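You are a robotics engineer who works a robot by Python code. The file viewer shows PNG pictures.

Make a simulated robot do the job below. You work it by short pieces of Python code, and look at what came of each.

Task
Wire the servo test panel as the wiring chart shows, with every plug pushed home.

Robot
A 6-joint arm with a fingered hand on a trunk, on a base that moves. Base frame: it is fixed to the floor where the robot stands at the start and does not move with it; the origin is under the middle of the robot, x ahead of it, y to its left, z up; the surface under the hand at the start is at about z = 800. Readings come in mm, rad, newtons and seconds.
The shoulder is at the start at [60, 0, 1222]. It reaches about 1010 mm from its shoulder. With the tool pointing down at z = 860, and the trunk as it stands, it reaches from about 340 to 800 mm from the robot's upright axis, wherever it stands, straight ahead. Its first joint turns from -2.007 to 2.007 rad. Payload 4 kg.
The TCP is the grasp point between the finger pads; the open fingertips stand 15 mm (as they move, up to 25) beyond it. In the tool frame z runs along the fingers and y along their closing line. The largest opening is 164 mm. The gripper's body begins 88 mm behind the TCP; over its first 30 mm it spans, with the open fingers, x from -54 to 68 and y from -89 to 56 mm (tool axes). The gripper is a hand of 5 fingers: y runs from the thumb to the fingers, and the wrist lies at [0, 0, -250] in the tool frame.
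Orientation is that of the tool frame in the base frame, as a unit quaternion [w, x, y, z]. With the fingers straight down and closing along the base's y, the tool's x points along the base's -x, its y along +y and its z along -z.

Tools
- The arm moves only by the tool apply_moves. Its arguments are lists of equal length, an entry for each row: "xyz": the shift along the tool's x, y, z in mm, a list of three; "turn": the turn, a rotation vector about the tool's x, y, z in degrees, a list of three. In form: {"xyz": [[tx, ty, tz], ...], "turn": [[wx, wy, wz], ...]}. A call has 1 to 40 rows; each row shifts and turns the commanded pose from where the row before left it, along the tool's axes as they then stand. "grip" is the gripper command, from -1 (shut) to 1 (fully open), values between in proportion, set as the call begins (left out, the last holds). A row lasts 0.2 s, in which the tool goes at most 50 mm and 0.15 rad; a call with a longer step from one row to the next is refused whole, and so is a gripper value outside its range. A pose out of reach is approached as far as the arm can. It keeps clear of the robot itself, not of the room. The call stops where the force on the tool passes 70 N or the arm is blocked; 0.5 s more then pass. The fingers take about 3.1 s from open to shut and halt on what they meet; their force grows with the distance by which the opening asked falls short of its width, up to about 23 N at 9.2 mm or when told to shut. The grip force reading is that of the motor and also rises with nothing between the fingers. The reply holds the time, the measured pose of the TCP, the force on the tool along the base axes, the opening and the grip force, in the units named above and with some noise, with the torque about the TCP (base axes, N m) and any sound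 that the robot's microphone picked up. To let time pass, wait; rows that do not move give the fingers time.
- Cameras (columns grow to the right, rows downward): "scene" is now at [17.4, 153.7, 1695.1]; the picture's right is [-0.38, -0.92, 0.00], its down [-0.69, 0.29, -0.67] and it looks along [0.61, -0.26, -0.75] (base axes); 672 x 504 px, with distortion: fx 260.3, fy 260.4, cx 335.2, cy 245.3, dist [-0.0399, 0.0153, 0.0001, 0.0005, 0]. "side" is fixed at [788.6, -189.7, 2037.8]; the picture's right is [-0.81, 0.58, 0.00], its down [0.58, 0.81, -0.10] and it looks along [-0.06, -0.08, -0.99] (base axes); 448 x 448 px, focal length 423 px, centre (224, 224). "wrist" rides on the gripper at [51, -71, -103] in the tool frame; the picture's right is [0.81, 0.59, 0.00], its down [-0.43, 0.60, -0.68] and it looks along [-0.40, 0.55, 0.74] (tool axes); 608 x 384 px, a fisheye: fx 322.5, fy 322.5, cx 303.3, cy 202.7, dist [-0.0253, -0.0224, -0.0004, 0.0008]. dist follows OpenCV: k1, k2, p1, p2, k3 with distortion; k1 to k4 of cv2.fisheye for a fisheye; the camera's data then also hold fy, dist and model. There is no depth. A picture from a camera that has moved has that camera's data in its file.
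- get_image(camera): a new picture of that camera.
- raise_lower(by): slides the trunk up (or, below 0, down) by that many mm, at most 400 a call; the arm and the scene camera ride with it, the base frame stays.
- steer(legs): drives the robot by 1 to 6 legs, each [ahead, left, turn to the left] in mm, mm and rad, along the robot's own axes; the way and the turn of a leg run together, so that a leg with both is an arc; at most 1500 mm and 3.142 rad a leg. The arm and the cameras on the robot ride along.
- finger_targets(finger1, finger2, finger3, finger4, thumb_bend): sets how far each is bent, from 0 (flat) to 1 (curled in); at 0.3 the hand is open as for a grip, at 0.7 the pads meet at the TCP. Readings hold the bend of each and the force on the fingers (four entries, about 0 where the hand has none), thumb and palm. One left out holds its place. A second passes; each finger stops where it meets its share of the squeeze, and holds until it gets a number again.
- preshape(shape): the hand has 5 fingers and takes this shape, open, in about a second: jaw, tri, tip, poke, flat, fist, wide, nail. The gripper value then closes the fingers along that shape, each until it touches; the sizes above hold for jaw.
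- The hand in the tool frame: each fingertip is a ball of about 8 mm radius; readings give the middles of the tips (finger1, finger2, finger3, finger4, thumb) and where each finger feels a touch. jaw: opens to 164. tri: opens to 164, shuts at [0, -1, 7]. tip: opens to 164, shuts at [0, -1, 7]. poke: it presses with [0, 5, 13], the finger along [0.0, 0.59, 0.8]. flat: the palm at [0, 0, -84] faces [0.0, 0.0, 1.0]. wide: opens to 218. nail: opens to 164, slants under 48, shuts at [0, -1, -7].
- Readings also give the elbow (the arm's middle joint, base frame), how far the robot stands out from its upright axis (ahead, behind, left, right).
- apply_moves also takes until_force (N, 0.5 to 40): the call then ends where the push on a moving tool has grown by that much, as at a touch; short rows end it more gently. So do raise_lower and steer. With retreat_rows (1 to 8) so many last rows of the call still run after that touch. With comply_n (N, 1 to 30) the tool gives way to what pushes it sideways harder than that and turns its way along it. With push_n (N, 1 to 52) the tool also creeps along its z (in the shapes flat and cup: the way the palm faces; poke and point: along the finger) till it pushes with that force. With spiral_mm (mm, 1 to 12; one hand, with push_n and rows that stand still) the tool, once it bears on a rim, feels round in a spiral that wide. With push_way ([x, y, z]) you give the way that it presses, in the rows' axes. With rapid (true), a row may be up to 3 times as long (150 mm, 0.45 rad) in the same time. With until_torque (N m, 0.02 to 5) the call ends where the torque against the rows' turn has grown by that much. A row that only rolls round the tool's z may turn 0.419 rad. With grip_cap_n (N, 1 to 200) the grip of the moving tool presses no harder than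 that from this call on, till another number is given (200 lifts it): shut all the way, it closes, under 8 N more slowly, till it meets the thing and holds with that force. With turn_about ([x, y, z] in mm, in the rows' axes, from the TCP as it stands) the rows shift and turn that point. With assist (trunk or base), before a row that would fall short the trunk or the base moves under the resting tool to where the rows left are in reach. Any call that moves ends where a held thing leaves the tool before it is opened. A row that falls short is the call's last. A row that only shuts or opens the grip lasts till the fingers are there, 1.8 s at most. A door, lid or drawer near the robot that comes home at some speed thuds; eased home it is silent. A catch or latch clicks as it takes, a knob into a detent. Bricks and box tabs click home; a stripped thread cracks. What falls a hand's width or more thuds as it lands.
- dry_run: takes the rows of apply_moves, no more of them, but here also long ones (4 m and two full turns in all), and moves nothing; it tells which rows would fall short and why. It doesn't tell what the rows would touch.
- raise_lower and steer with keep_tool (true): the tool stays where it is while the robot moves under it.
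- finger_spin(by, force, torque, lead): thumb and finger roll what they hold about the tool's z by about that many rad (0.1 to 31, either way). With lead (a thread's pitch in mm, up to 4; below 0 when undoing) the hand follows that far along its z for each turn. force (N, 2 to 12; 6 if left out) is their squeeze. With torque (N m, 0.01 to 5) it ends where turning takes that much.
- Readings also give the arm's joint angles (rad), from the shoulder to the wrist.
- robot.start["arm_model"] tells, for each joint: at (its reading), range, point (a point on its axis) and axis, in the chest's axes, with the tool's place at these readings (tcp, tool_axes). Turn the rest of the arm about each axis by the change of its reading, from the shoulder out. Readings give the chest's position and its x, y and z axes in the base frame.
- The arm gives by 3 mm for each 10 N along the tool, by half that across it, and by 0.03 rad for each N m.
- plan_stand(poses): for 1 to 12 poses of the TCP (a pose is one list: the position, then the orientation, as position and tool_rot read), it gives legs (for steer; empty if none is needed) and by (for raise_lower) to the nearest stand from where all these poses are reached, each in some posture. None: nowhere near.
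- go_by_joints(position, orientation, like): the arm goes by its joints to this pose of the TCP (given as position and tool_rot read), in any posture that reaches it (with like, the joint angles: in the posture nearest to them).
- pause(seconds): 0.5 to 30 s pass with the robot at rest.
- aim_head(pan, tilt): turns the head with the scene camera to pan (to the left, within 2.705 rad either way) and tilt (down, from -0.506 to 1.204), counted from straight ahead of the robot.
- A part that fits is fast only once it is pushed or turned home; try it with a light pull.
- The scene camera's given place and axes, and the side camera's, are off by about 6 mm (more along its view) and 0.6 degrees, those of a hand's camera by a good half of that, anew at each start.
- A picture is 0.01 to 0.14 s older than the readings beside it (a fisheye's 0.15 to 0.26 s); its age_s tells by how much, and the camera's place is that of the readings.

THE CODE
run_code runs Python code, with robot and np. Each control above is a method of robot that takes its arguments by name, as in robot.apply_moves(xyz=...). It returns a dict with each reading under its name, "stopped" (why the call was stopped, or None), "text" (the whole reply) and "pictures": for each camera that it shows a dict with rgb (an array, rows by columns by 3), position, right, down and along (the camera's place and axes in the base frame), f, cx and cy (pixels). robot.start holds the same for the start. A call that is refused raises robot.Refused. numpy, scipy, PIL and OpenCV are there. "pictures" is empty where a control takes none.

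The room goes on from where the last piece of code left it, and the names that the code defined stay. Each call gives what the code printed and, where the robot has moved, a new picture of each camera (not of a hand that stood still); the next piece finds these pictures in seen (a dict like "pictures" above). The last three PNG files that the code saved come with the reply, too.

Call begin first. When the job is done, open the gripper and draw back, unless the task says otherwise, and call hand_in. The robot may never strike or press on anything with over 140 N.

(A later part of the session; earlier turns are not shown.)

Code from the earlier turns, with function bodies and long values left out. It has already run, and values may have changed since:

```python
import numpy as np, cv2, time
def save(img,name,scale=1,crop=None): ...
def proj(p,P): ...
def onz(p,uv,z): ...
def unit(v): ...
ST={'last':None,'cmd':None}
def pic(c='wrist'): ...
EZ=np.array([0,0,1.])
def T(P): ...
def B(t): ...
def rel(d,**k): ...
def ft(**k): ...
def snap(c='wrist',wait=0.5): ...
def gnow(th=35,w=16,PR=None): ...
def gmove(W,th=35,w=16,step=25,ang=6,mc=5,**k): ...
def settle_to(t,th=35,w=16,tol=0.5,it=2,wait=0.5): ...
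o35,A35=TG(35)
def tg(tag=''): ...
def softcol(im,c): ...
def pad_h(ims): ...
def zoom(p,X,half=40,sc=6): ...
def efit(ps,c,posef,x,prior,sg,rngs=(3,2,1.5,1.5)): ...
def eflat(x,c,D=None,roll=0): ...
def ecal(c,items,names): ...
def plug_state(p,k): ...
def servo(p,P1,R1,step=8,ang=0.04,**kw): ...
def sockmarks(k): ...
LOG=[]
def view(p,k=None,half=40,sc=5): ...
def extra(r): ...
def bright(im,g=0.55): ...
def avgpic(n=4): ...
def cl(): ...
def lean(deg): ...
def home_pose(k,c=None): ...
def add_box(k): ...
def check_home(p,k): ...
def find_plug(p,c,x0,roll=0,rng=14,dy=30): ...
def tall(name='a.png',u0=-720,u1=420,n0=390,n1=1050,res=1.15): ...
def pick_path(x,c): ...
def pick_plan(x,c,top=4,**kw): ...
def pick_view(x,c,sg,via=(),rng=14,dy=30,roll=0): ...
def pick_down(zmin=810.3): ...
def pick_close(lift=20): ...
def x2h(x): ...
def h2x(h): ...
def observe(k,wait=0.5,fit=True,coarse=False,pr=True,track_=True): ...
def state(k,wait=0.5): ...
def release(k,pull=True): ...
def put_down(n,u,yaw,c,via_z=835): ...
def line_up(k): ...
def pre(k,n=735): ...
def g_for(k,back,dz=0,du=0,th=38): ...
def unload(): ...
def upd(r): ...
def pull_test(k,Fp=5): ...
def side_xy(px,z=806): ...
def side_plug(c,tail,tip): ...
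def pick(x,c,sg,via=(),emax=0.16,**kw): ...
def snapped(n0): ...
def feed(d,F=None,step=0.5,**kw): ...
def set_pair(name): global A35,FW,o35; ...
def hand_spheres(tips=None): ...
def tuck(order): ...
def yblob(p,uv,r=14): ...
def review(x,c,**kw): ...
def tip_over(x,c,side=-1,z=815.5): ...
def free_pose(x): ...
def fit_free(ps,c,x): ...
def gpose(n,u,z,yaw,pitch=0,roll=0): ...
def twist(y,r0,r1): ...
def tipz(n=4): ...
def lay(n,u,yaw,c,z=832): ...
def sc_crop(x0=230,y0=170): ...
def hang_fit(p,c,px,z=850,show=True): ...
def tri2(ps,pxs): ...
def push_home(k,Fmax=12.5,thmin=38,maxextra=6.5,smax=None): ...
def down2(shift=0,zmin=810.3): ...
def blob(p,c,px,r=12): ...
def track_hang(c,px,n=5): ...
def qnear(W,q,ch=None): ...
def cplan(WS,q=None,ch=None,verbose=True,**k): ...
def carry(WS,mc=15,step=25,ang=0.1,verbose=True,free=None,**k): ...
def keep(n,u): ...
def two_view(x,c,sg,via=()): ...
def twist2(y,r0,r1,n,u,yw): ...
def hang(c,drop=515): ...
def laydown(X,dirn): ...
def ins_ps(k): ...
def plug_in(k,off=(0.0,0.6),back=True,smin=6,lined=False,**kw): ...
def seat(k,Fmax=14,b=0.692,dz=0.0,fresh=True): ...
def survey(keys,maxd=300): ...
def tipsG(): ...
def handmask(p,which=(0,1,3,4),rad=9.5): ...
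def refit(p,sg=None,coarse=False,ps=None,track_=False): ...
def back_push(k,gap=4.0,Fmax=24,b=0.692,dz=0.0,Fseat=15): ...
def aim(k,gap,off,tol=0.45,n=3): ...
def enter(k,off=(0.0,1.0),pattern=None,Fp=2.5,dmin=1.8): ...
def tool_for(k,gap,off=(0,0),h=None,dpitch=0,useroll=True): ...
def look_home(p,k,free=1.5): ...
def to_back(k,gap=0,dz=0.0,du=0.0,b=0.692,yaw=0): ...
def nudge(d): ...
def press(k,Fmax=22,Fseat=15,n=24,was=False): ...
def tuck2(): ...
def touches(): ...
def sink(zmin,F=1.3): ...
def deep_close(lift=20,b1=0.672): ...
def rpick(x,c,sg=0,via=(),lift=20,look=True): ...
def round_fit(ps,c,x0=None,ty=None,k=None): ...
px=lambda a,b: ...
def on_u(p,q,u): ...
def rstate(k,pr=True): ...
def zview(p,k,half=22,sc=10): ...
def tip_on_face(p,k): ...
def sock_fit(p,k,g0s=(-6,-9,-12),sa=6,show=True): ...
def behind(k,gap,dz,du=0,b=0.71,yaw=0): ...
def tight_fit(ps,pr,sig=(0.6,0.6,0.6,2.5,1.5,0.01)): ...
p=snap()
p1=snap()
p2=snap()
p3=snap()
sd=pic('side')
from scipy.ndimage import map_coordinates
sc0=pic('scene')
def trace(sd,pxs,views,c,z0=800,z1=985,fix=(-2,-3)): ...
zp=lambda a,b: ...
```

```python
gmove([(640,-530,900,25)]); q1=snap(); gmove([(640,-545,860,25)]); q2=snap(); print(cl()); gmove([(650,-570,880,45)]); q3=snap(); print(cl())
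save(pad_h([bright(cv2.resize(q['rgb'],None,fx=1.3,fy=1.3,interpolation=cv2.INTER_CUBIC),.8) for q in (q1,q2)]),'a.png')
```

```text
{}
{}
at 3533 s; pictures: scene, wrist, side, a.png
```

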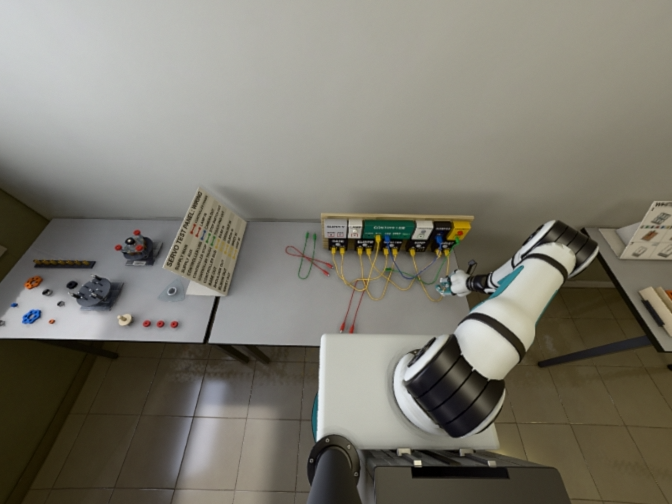

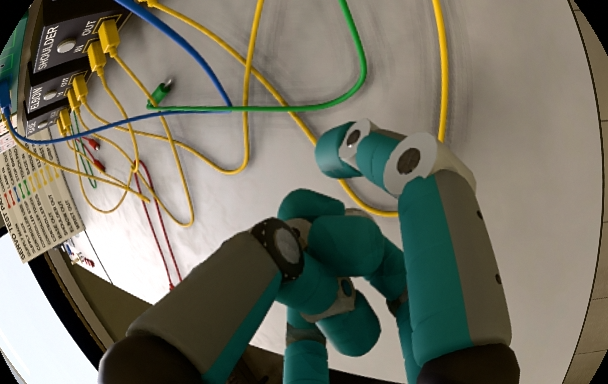

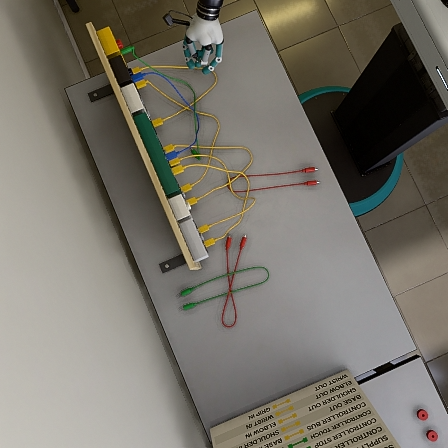

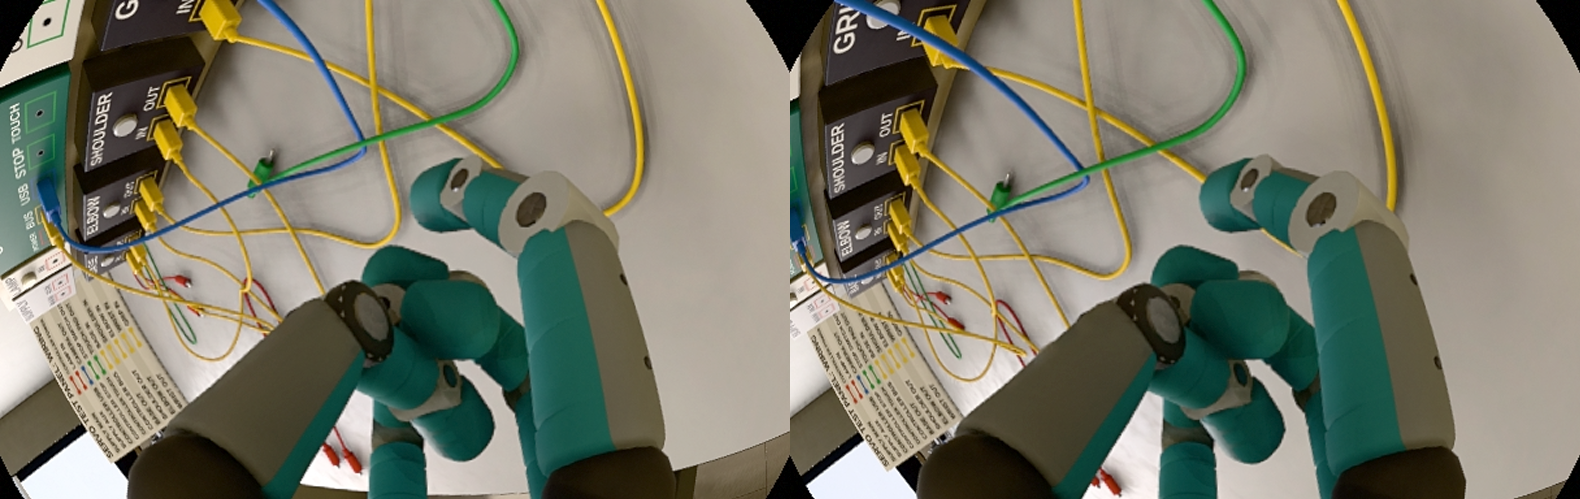

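```python
def trace2(q,pxs,views,c,z0=800,z1=900):
    M=[cv2.GaussianBlur(softcol(v['rgb'],c),(0,0),2.0) for v in views]; m0=cv2.GaussianBlur(softcol(q['rgb'],c),(0,0),1.5); out=[]
    for px in pxs:
        x0,y0=int(px[0]),int(px[1]); w=m0[max(y0-4,0):y0+5,x0-4:x0+5]; j,i=np.unravel_index(w.argmax(),w.shape); px=(x0-4+i,max(y0-4,0)+j)
        zs=np.arange(z0,z1,0.5); X=np.array([onz(q,px,z)[0] for z in zs]); row=[]
        for v,m in zip(views,M):
            uv=proj(v,X); s=map_coordinates(m,[uv[:,1],uv[:,0]],order=1,cval=0); i=s.argmax(); row.append((T(X[i]).round(0).tolist(),round(float(s[i]),2)))
        print(px,row)
trace2(q2,[((a-790)/1.3,b/1.3) for a,b in [(1215,8),(1238,45),(1241,80),(1225,115),(1180,140),(1130,157),(1090,170),(1040,187)]],[q1,q3,p2,sd],'g',z1=880)
trace2(q2,[((a-790)/1.3,b/1.3) for a,b in [(900,32),(980,80),(1040,128),(1080,168),(1040,202)]],[q1,q3,p2,sd],'b',z1=900)
```

```text
(np.int64(322), np.int64(2)) [([724.0, -579.0, 800.0], 0.0), ([715.0, -585.0, 818.0], 0.81), ([724.0, -579.0, 800.0], 0.0), ([714.0, -586.0, 820.0], 0.22)]
(np.int64(344), np.int64(36)) [([696.0, -579.0, 810.0], 0.77), ([694.0, -582.0, 817.0], 0.81), ([699.0, -575.0, 800.0], 0.0), ([698.0, -577.0, 804.0], 0.22)]
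(np.int64(346), np.int64(59)) [([687.0, -569.0, 804.0], 0.79), ([687.0, -569.0, 804.0], 0.8), ([687.0, -570.0, 806.0], 0.69), ([688.0, -567.0, 800.0], 0.2)]
(np.int64(330), np.int64(88)) [([682.0, -548.0, 800.0], 0.73), ([682.0, -548.0, 800.0], 0.75), ([673.0, -568.0, 838.0], 0.69), ([682.0, -548.0, 800.0], 0.12)]
(np.int64(299), np.int64(107)) [([678.0, -544.0, 832.0], 0.75), ([685.0, -526.0, 806.0], 0.73), ([684.0, -527.0, 808.0], 0.66), ([685.0, -524.0, 802.0], 0.18)]
(np.int64(258), np.int64(121)) [([699.0, -489.0, 802.0], 0.73), ([694.0, -501.0, 816.0], 0.66), ([693.0, -504.0, 818.0], 0.66), ([689.0, -513.0, 830.0], 0.21)]
(np.int64(234), np.int64(129)) [([702.0, -481.0, 818.0], 0.7), ([700.0, -486.0, 822.0], 0.67), ([700.0, -487.0, 824.0], 0.64), ([698.0, -493.0, 830.0], 0.23)]
(np.int64(195), np.int64(144)) [([718.0, -440.0, 822.0], 0.63), ([714.0, -451.0, 830.0], 0.56), ([713.0, -454.0, 832.0], 0.57), ([702.0, -482.0, 853.0], 0.25)]
(np.int64(86), np.int64(20)) [([1016.0, -335.0, 800.0], 0.0), ([1016.0, -335.0, 800.0], 0.0), ([1016.0, -335.0, 800.0], 0.0), ([1016.0, -335.0, 800.0], 0.0)]
(np.int64(150), np.int64(58)) [([732.0, -534.0, 888.0], 0.84), ([736.0, -530.0, 884.0], 0.88), ([731.0, -535.0, 888.0], 0.77), ([735.0, -530.0, 884.0], 0.42)]
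(np.int64(192), np.int64(96)) [([720.0, -509.0, 856.0], 0.76), ([726.0, -498.0, 848.0], 0.8), ([720.0, -509.0, 857.0], 0.63), ([722.0, -505.0, 853.0], 0.43)]
(np.int64(219), np.int64(125)) [([707.0, -484.0, 830.0], 0.7), ([711.0, -476.0, 822.0], 0.72), ([707.0, -485.0, 830.0], 0.67), ([707.0, -484.0, 830.0], 0.17)]
(np.int64(191), np.int64(155)) [([716.0, -426.0, 821.0], 0.67), ([716.0, -425.0, 820.0], 0.39), ([716.0, -425.0, 820.0], 0.67), ([709.0, -446.0, 835.0], 0.38)]
at 3533 s; pictures: none, as the robot has not moved
```

```python
ft(finger1=0.655,finger3=0.655); gmove([(670,-520,860,48),(688,-508,845,48),(692,-505,832,48)],step=8); settle_to([692,-505,830],tol=0.8)
r=rel([0,0,-13],step=1,until_force=1.5); print(r['stopped'],gnow(),touches()); p=snap()
im=bright(zoom(p,(310,170),100,4),.8)
for X in [(685,-526,806),(693,-503,817),(700,-486,823)]:
    a=(proj(p,B(X))[0]-np.array([210,70]))*4; cv2.drawMarker(im,(int(a[0]),int(a[1])),(255,0,255),cv2.MARKER_CROSS,12,1)
save(im,'a.png')
```

```text
None [ 691.38 -503.33  818.43   47.8    -0.03   -0.04] []
at 3543 s; pictures: scene, wrist, side, a.png
```

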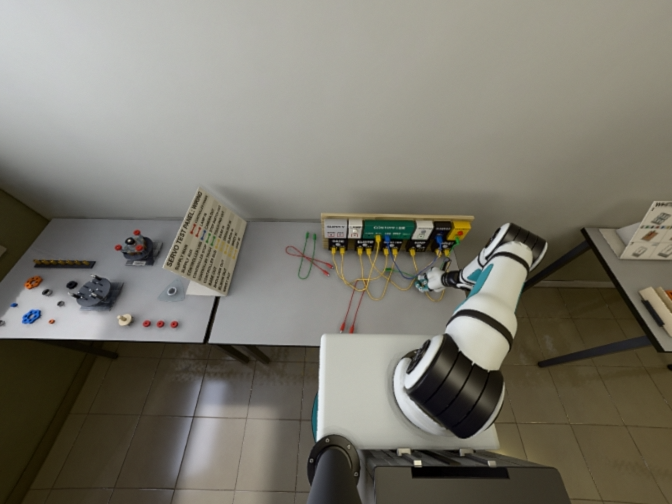

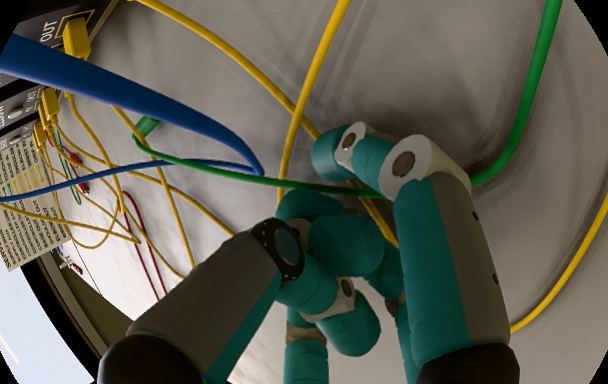

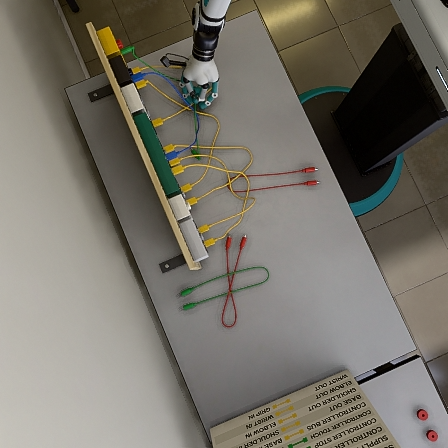

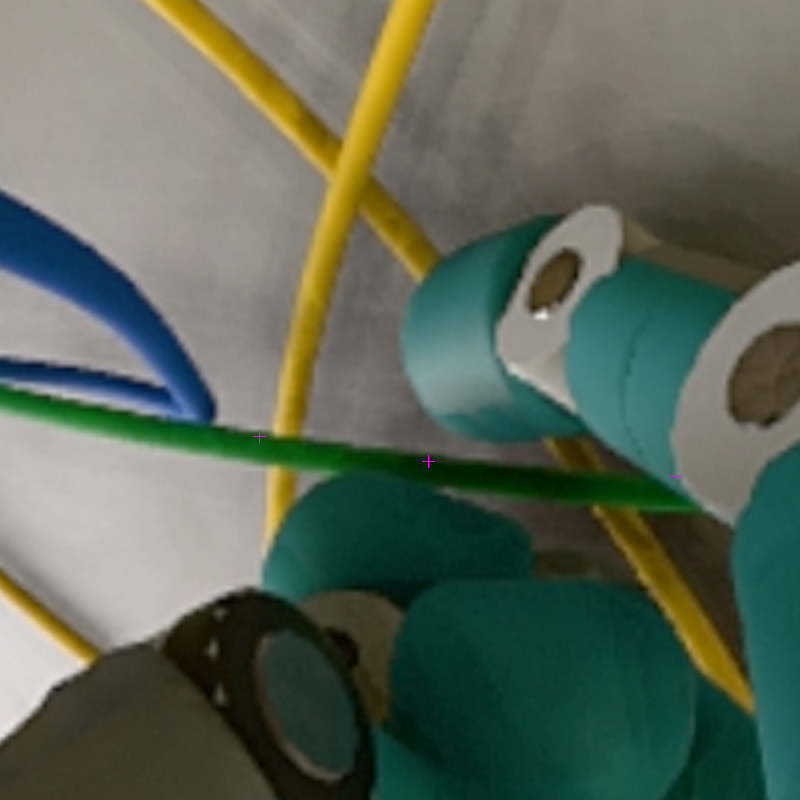

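```python
r=rel([0,0,-4],step=1,until_force=1.2); print(r['stopped'],gnow()[:3],touches())
ft(finger1=0.68,finger3=0.68); ft(finger1=0.703,finger3=0.703); upd(robot.pause(seconds=0.6)); tg(); print(touches()); p=snap()
rel([-8,-8,20],step=4); tg(); p2=snap(); save(pad_h([bright(zoom(q,(310,170),100,3),.8) for q in (p,p2)]),'a.png')
```

```text
None [ 690.64 -502.28  814.53] []
 b [0.69, 0.81, 0.69, 0.93, 1.0] f3 [2.61 8.08 0.48] f1 [ 2.75 -8.82  1.07] ff [0.1, 0.1, 0.0, 0.0, 0.1]
[]
 b [0.69, 0.81, 0.69, 0.93, 1.0] f3 [2.61 8.08 0.48] f1 [ 2.75 -8.82  1.07] ff [0.1, 0.0, 0.0, 0.0, 0.0]
at 3549 s; pictures: scene, wrist, side, a.png
```

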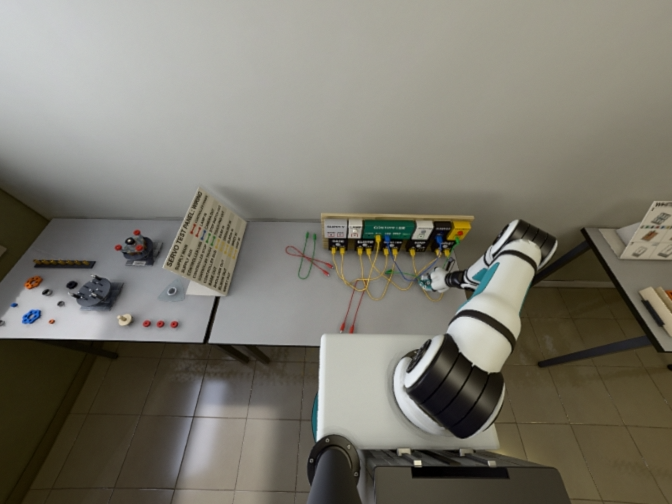

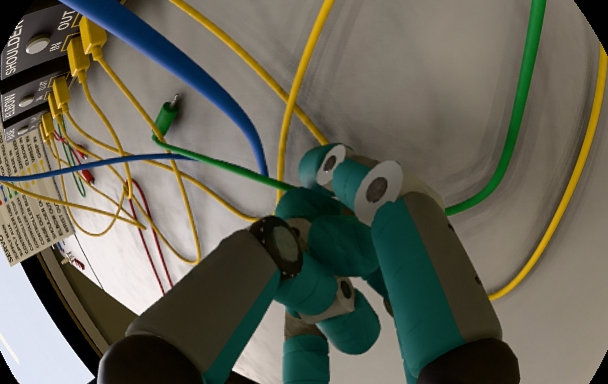

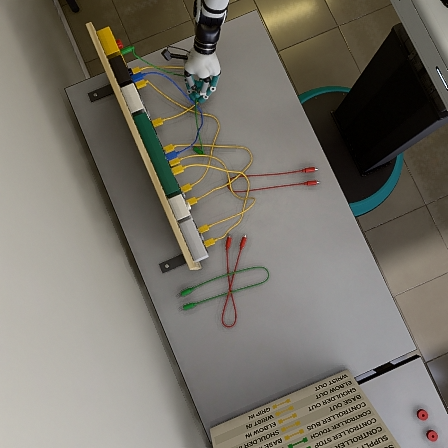

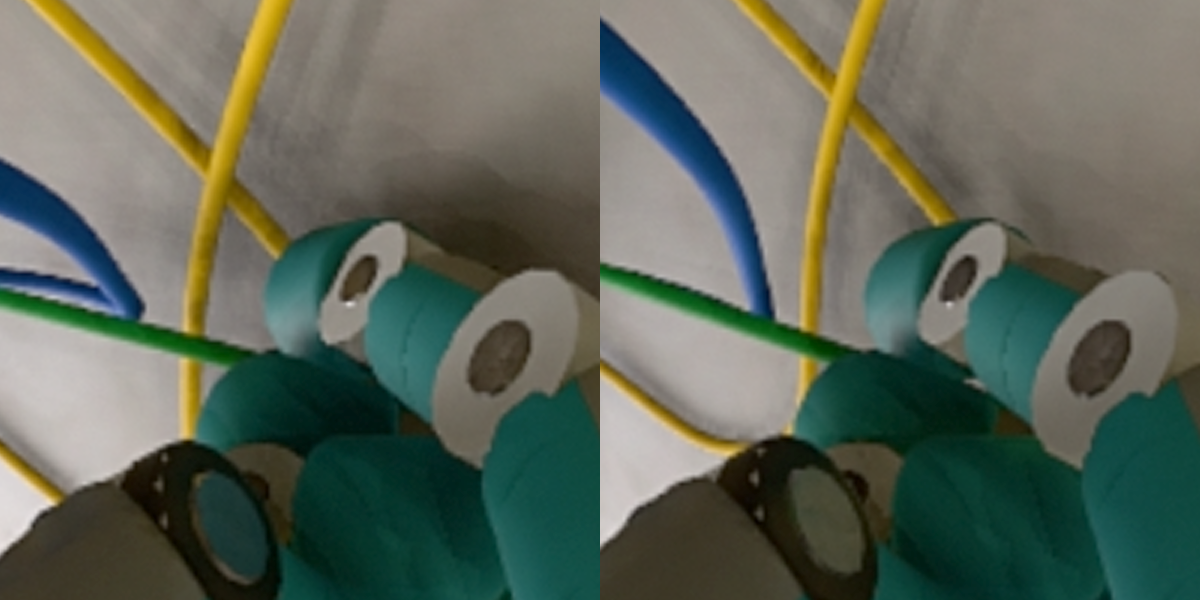

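```python
r=gmove([(650,-535,890,52),(610,-555,940,58)],step=6,until_force=2.0); upd(robot.pause(seconds=1)); print(r['stopped'],gnow(),T(ST['last']['mean force']).round(2)); save(zoom(pic('side'),(200,105),85,5),'a.png')
```

```text
None [ 611.12 -555.91  937.82   58.22    0.25    0.33] [ 0.07  0.05 -0.17]
at 3556 s; pictures: scene, wrist, side, a.png
```

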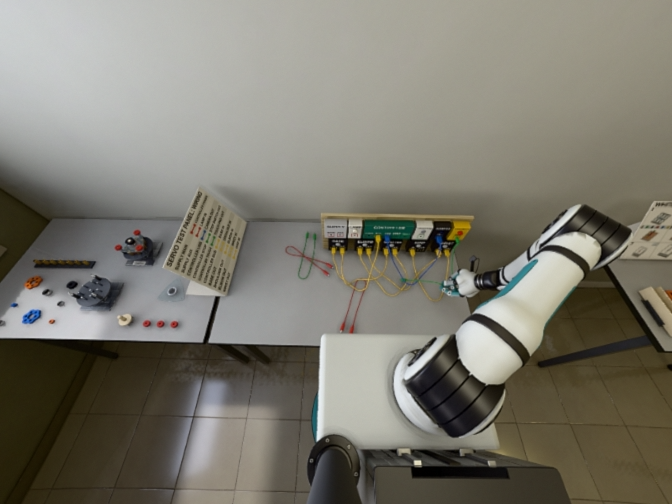

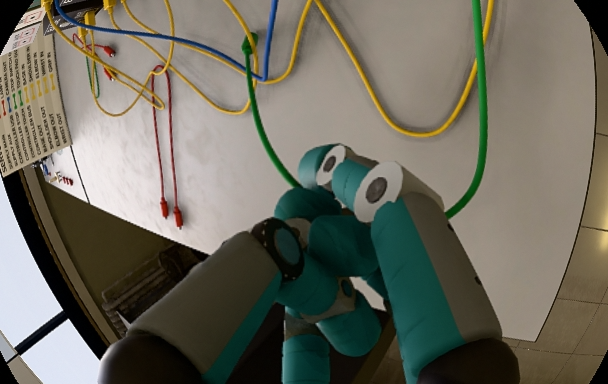

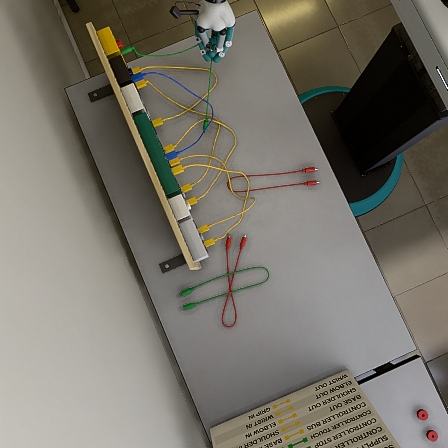

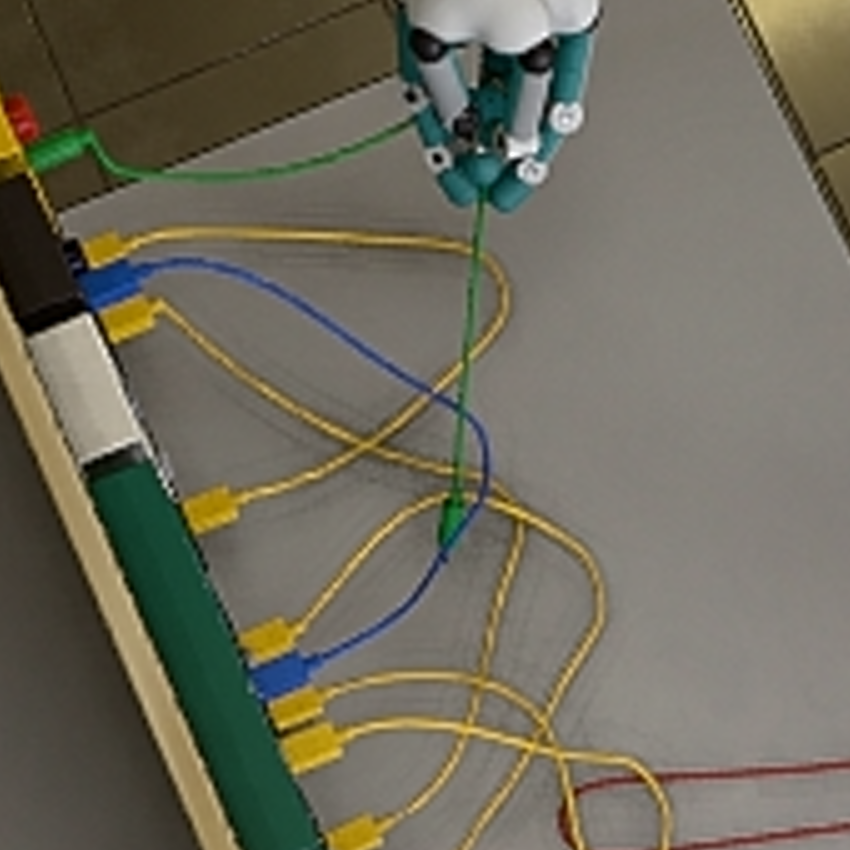

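```python
r=gmove([(615,-530,1000,58),(605,-525,1050,58)],step=6,until_force=2.0); upd(robot.pause(seconds=2)); print(r['stopped'],gnow(),T(ST['last']['mean force']).round(2)); save(zoom(pic('side'),(200,105),85,5),'a.png')
```

```text
None [ 605.83 -524.78 1050.44   58.16    0.03   -0.  ] [ 0.04  0.01 -0.31]
at 3563 s; pictures: scene, wrist, side, a.png
```

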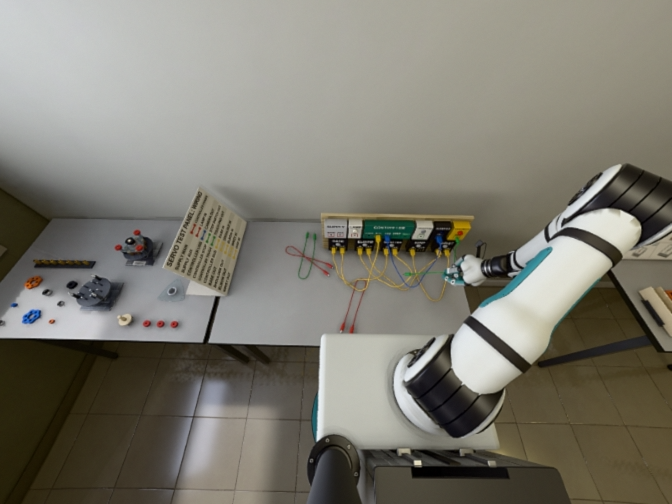

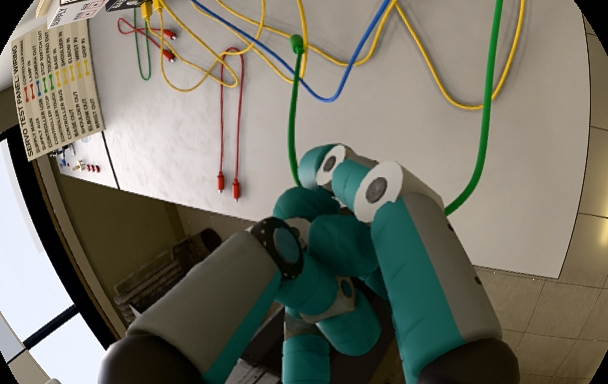

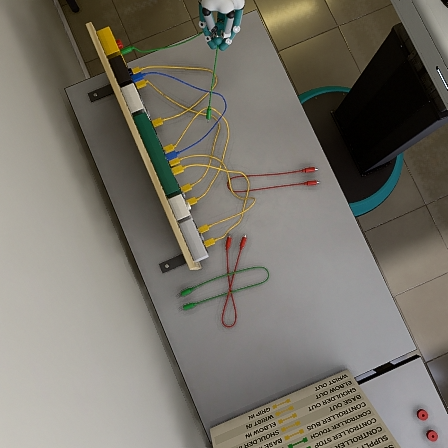

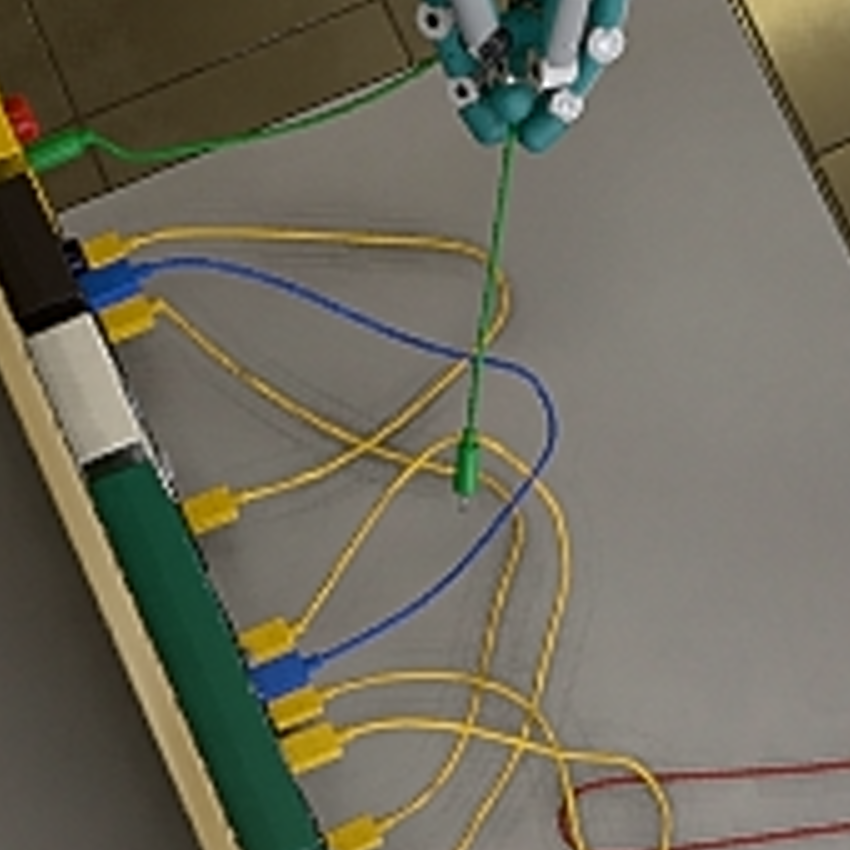

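```python
def hangpos(c,wpx,spx):
    p=snap(); sdp=pic('side'); a=blob(p,c,wpx,12); b=blob(sdp,c,spx,5); X=tri2([p,sdp],[a,b]); print('hang',X,'G',gnow()[:4]); return X
X=hangpos('g',(297,44),(208.5,113))
r=gmove([(580,-570,1030,85),(565,-590,1010,105)],step=6,until_force=2.0); upd(robot.pause(seconds=2)); print(r['stopped'],gnow(),T(ST['last']['mean force']).round(2)); save(zoom(pic('side'),(220,90),85,5),'a.png')
```

```text
hang [ 680.18 -422.78  898.76] G [ 605.44 -524.35 1050.32   58.16]
Traceback (most recent call last):
  File "code256", line 4, in <module>
    r=gmove([(580,-570,1030,85),(565,-590,1010,105)],step=6,until_force=2.0); upd(robot.pause(seconds=2)); print(r['stopped'],gnow(),T(ST['last']['mean force']).round(2)); save(zoom(pic('side'),(220,90),85,5),'a.png')
  File "code35", line 6, in gmove
    if m<0.03: raise PathErr('margin %.2f at %d/%d %s'%(m,len(qs),len(ps),min(qs,key=margin) if qs else None))
               ^^^^^^^^^^^^^^^^^^^^^^^^^^^^^^^^^^^^^^^^^^^^^^^^^^^^^^^^^^^^^^^^^^^^^^^^^^^^^^^^^^^^^^^^^^^^^^^
PathErr: margin 0.02 at 16/16 [ 0.83  1.17  0.    1.44 -2.84 -1.11 -2.25]
at 3564 s; pictures: scene, wrist, side
```

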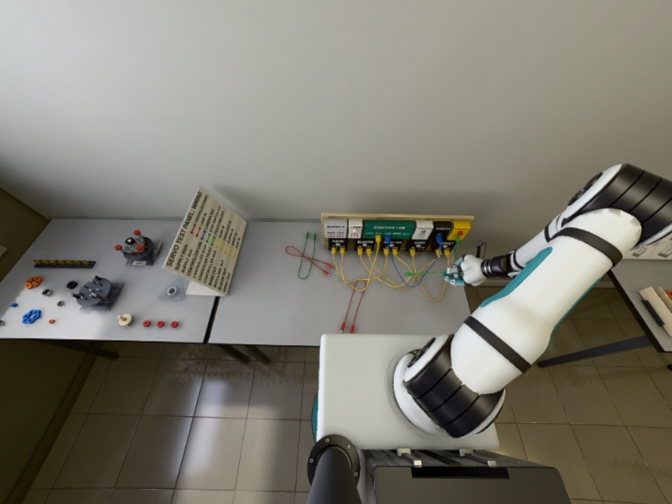

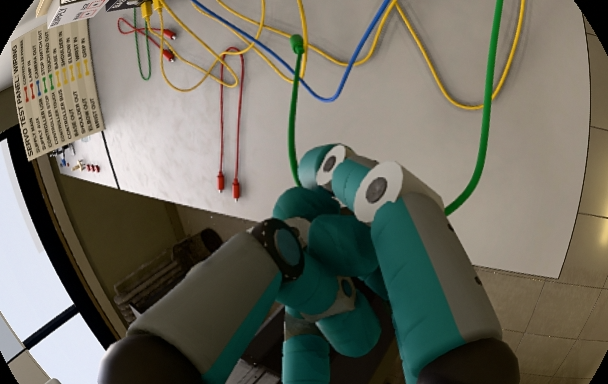

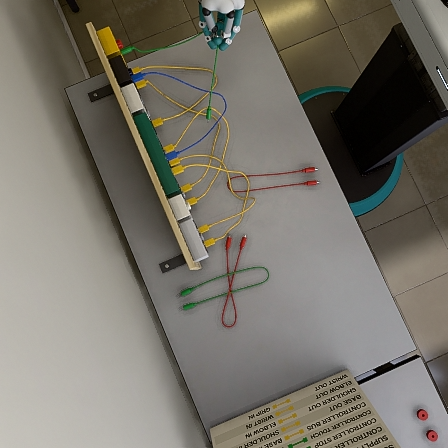

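```python
keep(100,-420)
r=gmove([(580,-570,1030,80),(555,-585,1010,95)],step=6,until_force=2.0); upd(robot.pause(seconds=2)); print(r['stopped'],gnow(),T(ST['last']['mean force']).round(2))
X=hangpos('g',(297,44),proj(pic('side'),B([545,-458,858]))[0])
```

```text
base (array([  98.84, -418.48]), np.float64(0.0007053373452156064)) None
None [ 603.76 -523.85 1050.71   58.12    0.07    0.07] [0.55, 0.874, 0.0, 2.016, -1.906, -0.653, -2.091]
None [ 555.6  -586.21 1009.19   94.73   -0.17    0.08] [ 0.14 -0.13 -0.18]
hang [ 565.52 -465.73  894.44] G [ 555.6  -586.21 1009.19   94.73]
at 3574 s; pictures: scene, wrist, side
```

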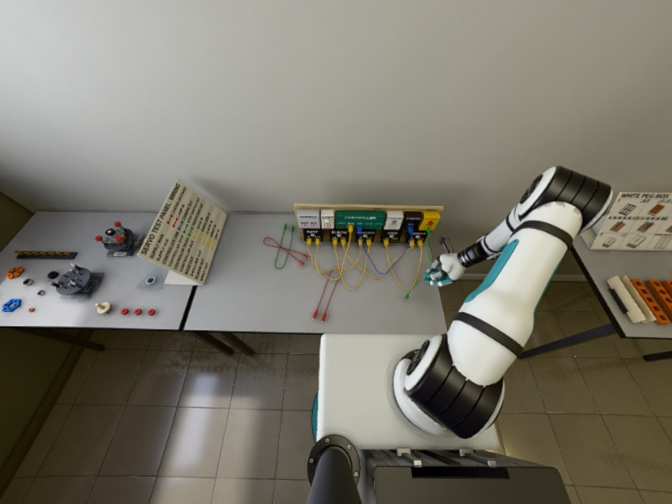

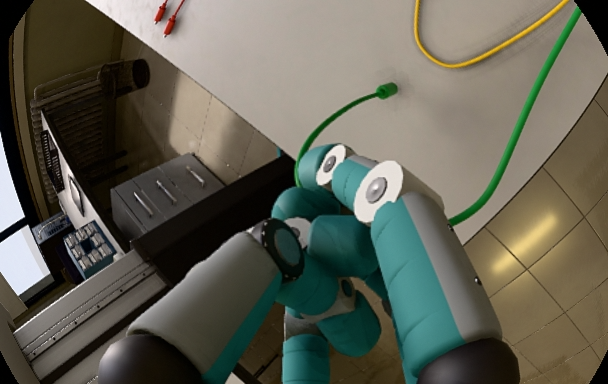

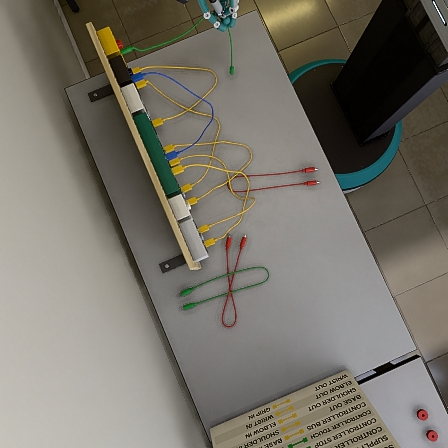

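```python
X=hangpos('g',(388,91),(232,71))
g=gnow(); zt=g[2]-(X[2]-26-800); print(zt)
gmove([(545,-545,g[2],95)],step=6); upd(robot.pause(seconds=1.5))
gmove([(545,-545,zt,95)],step=4); upd(robot.pause(seconds=1))
gmove([(548,-570,zt-15,95),(552,-595,zt-50,95),(555,-615,zt-95,95),(558,-630,max(zt-150,835),95),(560,-635,822,95)],step=5); print(gnow())
```

```text
hang [ 555.39 -548.27  836.24] G [ 555.6  -586.21 1009.19   94.73]
998.9473067234572
[ 560.82 -634.98  822.82   95.11   -0.31    0.12]
at 3589 s; pictures: scene, wrist, side
```

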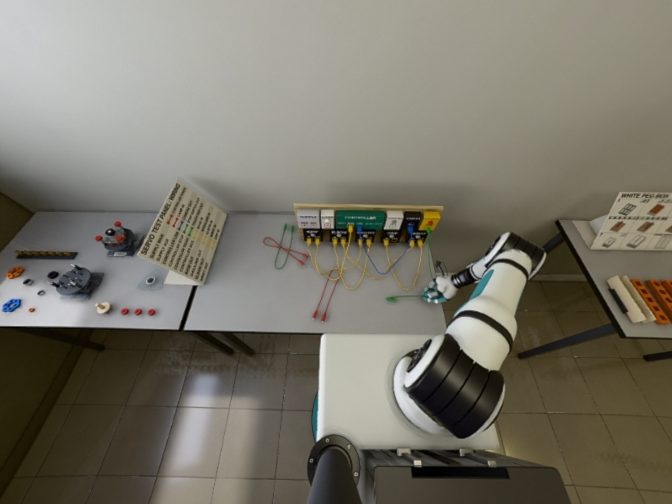

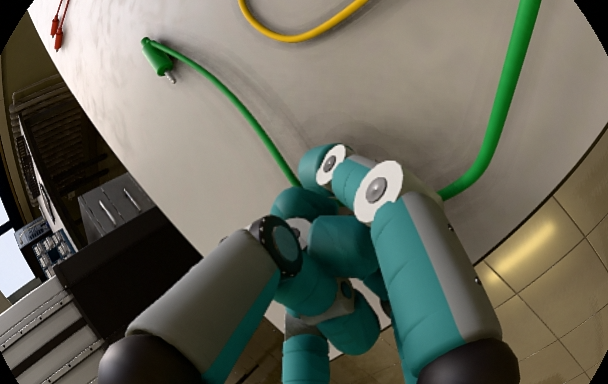

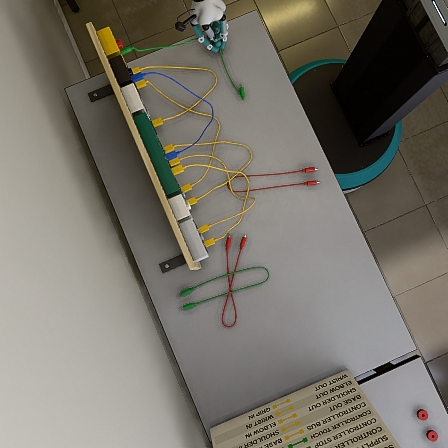

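```python
r=gmove([(570,-660,830,98),(590,-690,835,103),(605,-720,840,105)],step=4,until_force=2.0); upd(robot.pause(seconds=1)); print(r['stopped'],gnow())
```

```text
Traceback (most recent call last):
  File "code259", line 1, in <module>
    r=gmove([(570,-660,830,98),(590,-690,835,103),(605,-720,840,105)],step=4,until_force=2.0); upd(robot.pause(seconds=1)); print(r['stopped'],gnow())
  File "code35", line 6, in gmove
    if m<0.03: raise PathErr('margin %.2f at %d/%d %s'%(m,len(qs),len(ps),min(qs,key=margin) if qs else None))
               ^^^^^^^^^^^^^^^^^^^^^^^^^^^^^^^^^^^^^^^^^^^^^^^^^^^^^^^^^^^^^^^^^^^^^^^^^^^^^^^^^^^^^^^^^^^^^^^
PathErr: margin -9.00 at 25/26 [ 0.74  1.95  0.    0.32 -2.82 -1.41 -2.08]
at 3589 s; pictures: none, as the robot has not moved
```

```python
keep(100,-490)
r=gmove([(570,-660,830,93),(590,-690,835,93),(605,-720,840,93)],step=4,until_force=2.0); upd(robot.pause(seconds=1)); print(r['stopped'],gnow())
```

```text
base (array([  99.29, -490.48]), np.float64(0.0007065556448516142)) None
None [ 560.27 -635.29  822.38   95.12   -0.36    0.07] [0.609, 1.564, 0.0, 1.29, -2.496, -0.826, -2.213]
None [ 606.21 -719.07  842.02   92.8    -0.05   -0.06]
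at 3598 s; pictures: scene, wrist, side
```

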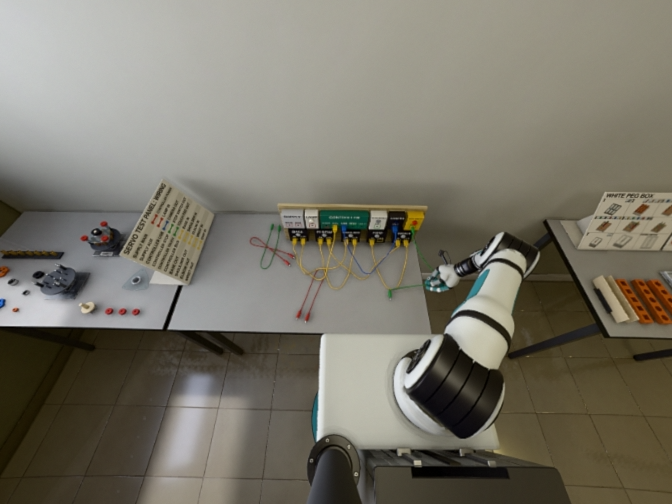

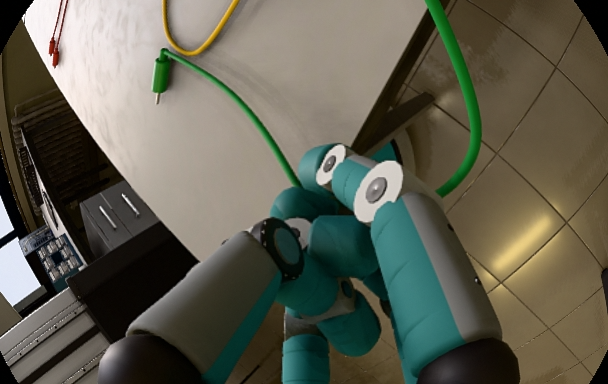

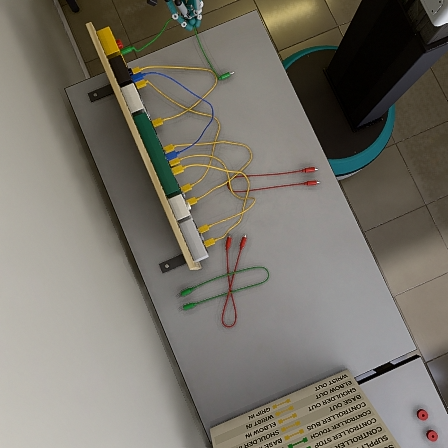

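```python
r=gmove([(590,-660,920,90,5),(570,-570,1000,85,15),(565,-510,1030,80,25)],step=6,until_force=2.0); upd(robot.pause(seconds=2)); print(r['stopped'],gnow(),ST['last']['joint angles'])
```

```text
None [ 564.37 -509.85 1029.6    80.05   25.05   -0.25] [0.154, 0.791, 0.0, 2.136, -2.429, -0.269, -1.616]
at 3613 s; pictures: scene, wrist, side
```

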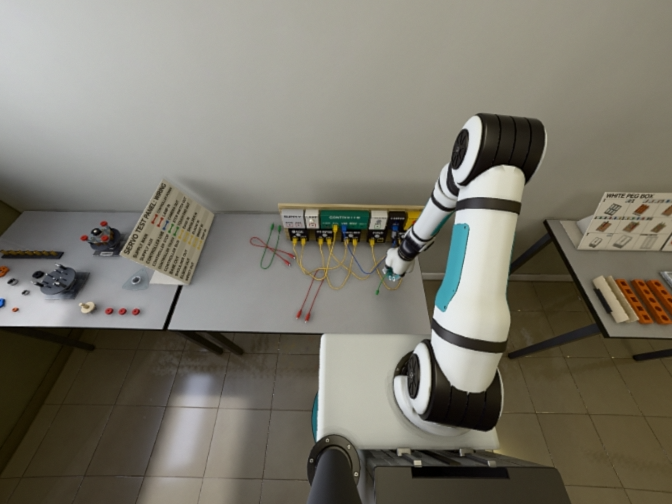

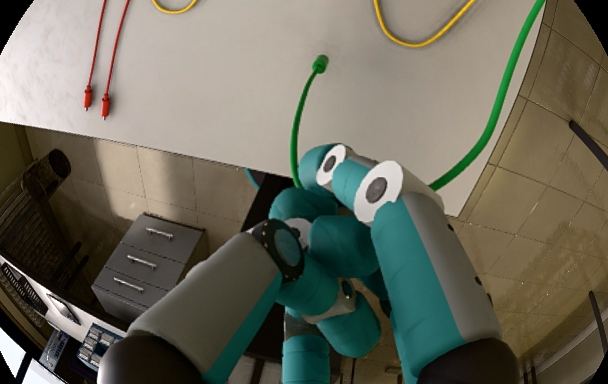

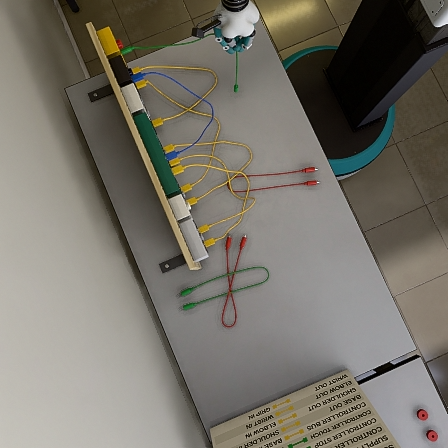

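```python
X=hangpos('g',(320,65),(236,88))
g=gnow(); zt=g[2]-(X[2]-27-800); print(zt)
gmove([(555,-490,g[2],80,25)],step=4); upd(robot.pause(seconds=1.5))
gmove([(555,-490,zt,80,25)],step=3); upd(robot.pause(seconds=1)); s1=snap()
gmove([(550,-530,zt-4,80,25),(546,-570,zt-14,80,25),(544,-600,zt-35,80,25)],step=4); s2=snap()
save(pad_h([q['rgb'][:200,150:450] for q in (s1,s2)]),'a.png')
```

```text
hang [ 567.47 -485.77  843.45] G [ 564.37 -509.85 1029.6    80.05]
1013.1466379242622
at 3627 s; pictures: scene, wrist, side, a.png
```

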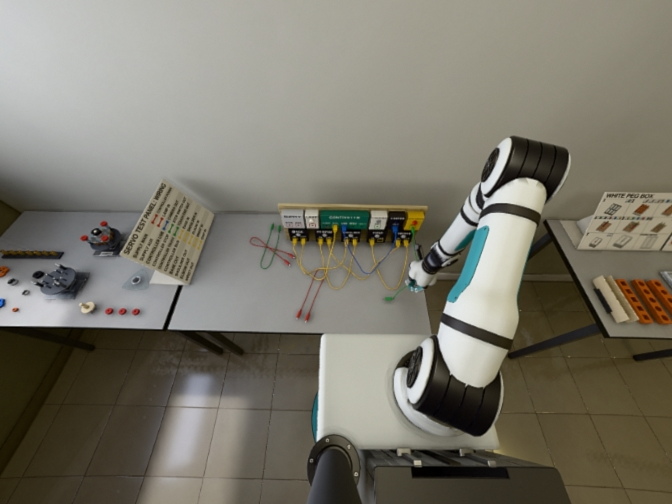

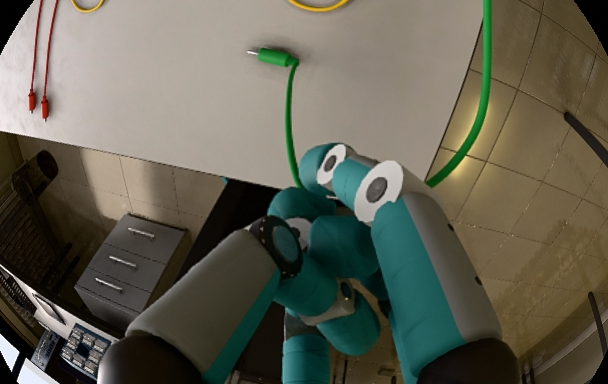

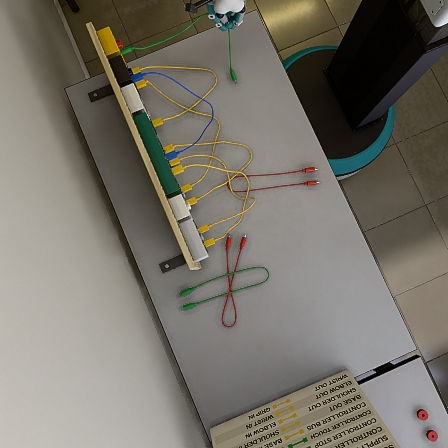

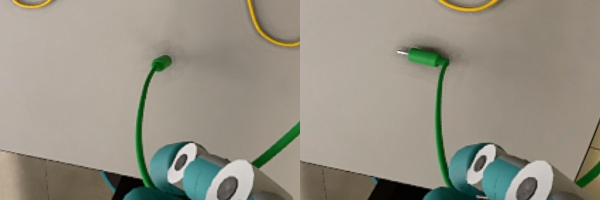

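```python
gmove([(555,-650,945,82,20),(572,-685,895,85,12),(585,-700,850,88,5)],step=5); upd(robot.pause(seconds=0.5))
ft(finger1=0.645,finger3=0.645); rel([0,0,50],step=6); rel([-40,40,40]); ps_=pic('side'); save(zoom(ps_,(225,70),40,10),'a.png'); print(gnow())
```

```text
[ 546.37 -660.45  940.4    87.93    4.96   -0.21]
at 3641 s; pictures: scene, wrist, side, a.png
```

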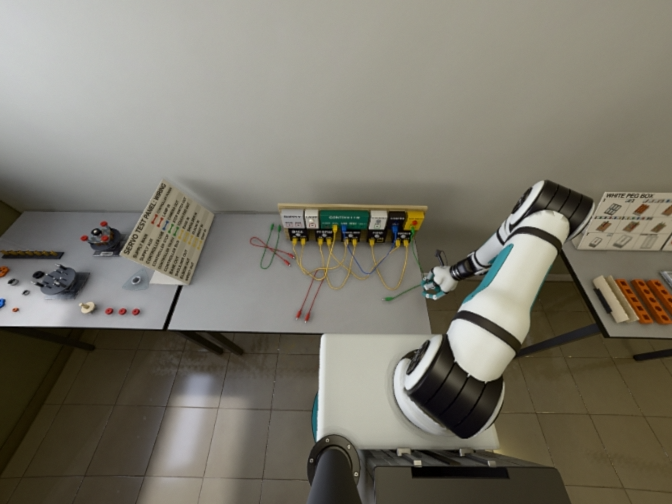

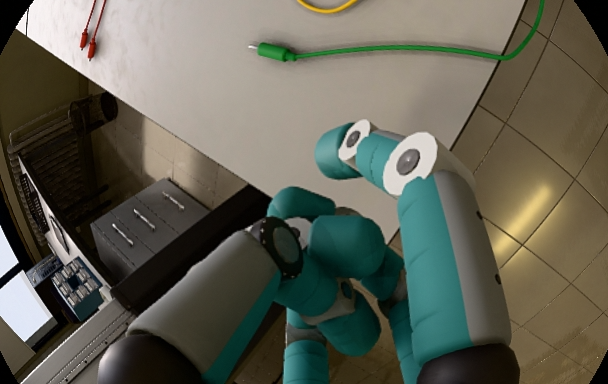

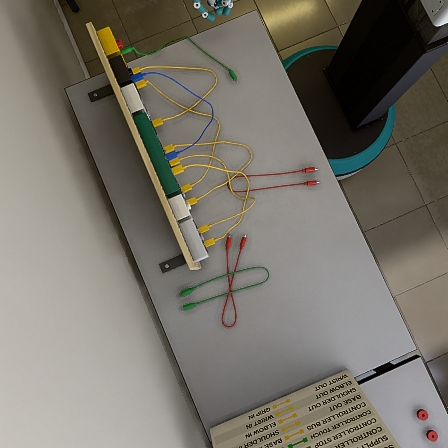

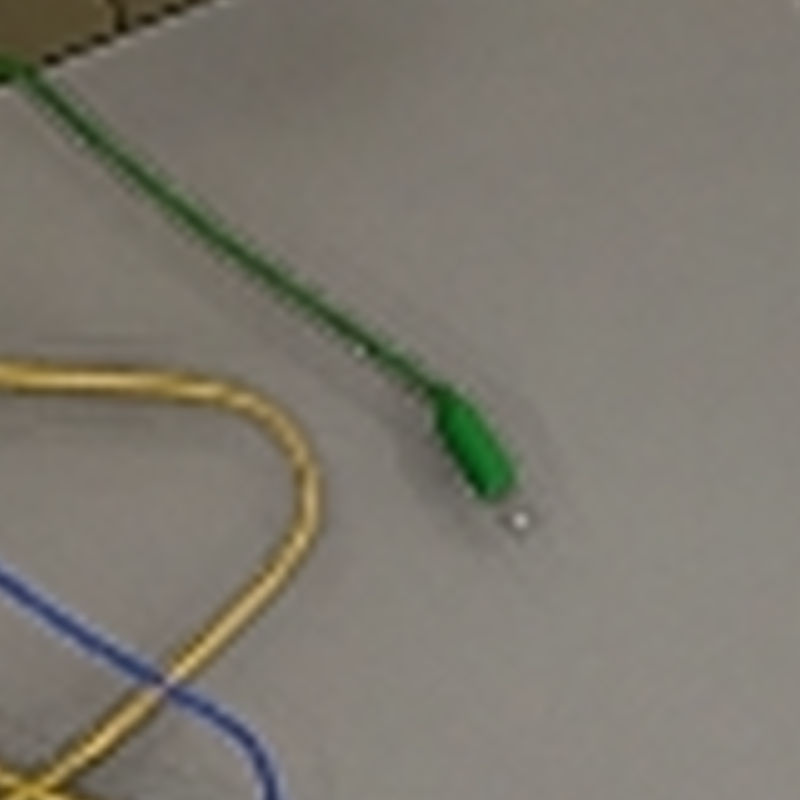

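```python
def ballov(p,cs,half=45,sc=8,c0=(305,172)):
    im=bright(zoom(p,c0,half,sc),.65); P,R=p['tool']
    for cg,col in cs:
        X=P+R@(o35+A35@np.array(cg)); d=unit(X-p['position']); a=unit(np.cross(d,EZ)); b=np.cross(d,a)
        pts=np.array([X+8*(np.cos(t)*a+np.sin(t)*b) for t in np.linspace(0,2*np.pi,40)]); uv=(proj(p,pts)-np.array(c0)+half)*sc
        cv2.polylines(im,[uv.astype(np.int32)],True,col,1)
    return im
p=snap(); tg(); t=(np.array(ST['last']['fingertips'])-o35)@A35; print(t.round(1))
a=ballov(p,[(t[0],(255,0,0)),(t[2],(255,255,0)),(t[1],(0,0,255))])
ph=[q for q in LOG if 's' in q][-5]
b=ballov(ph,[((2.68,-8.29,6.15),(255,0,0)),((-0.55,8.45,3.52),(255,255,0)),((4,-12.5,0.5),(255,0,255)),((0,12.5,-2),(0,255,255))])
save(pad_h([a,b]),'a.png'); print(ph['s'])
```

```text
b [0.64, 0.81, 0.64, 0.93, 1.0] f3 [-0.6 19.5  0.8] f1 [ -0.96 -18.54  -0.55] ff [0.0, 0.0, 0.0, 0.0, 0.0]
[[ -1.  -18.5  -0.5]
 [ -1.5  -1.   22.3]
 [ -0.6  19.5   0.8]
 [-31.  -12.3  27.9]
 [-48.3  18.2  33.8]]
[-2.2  -0.5  -0.55  1.39 -1.03 -0.1 ]
at 3645 s; pictures: scene, wrist, side, a.png
```

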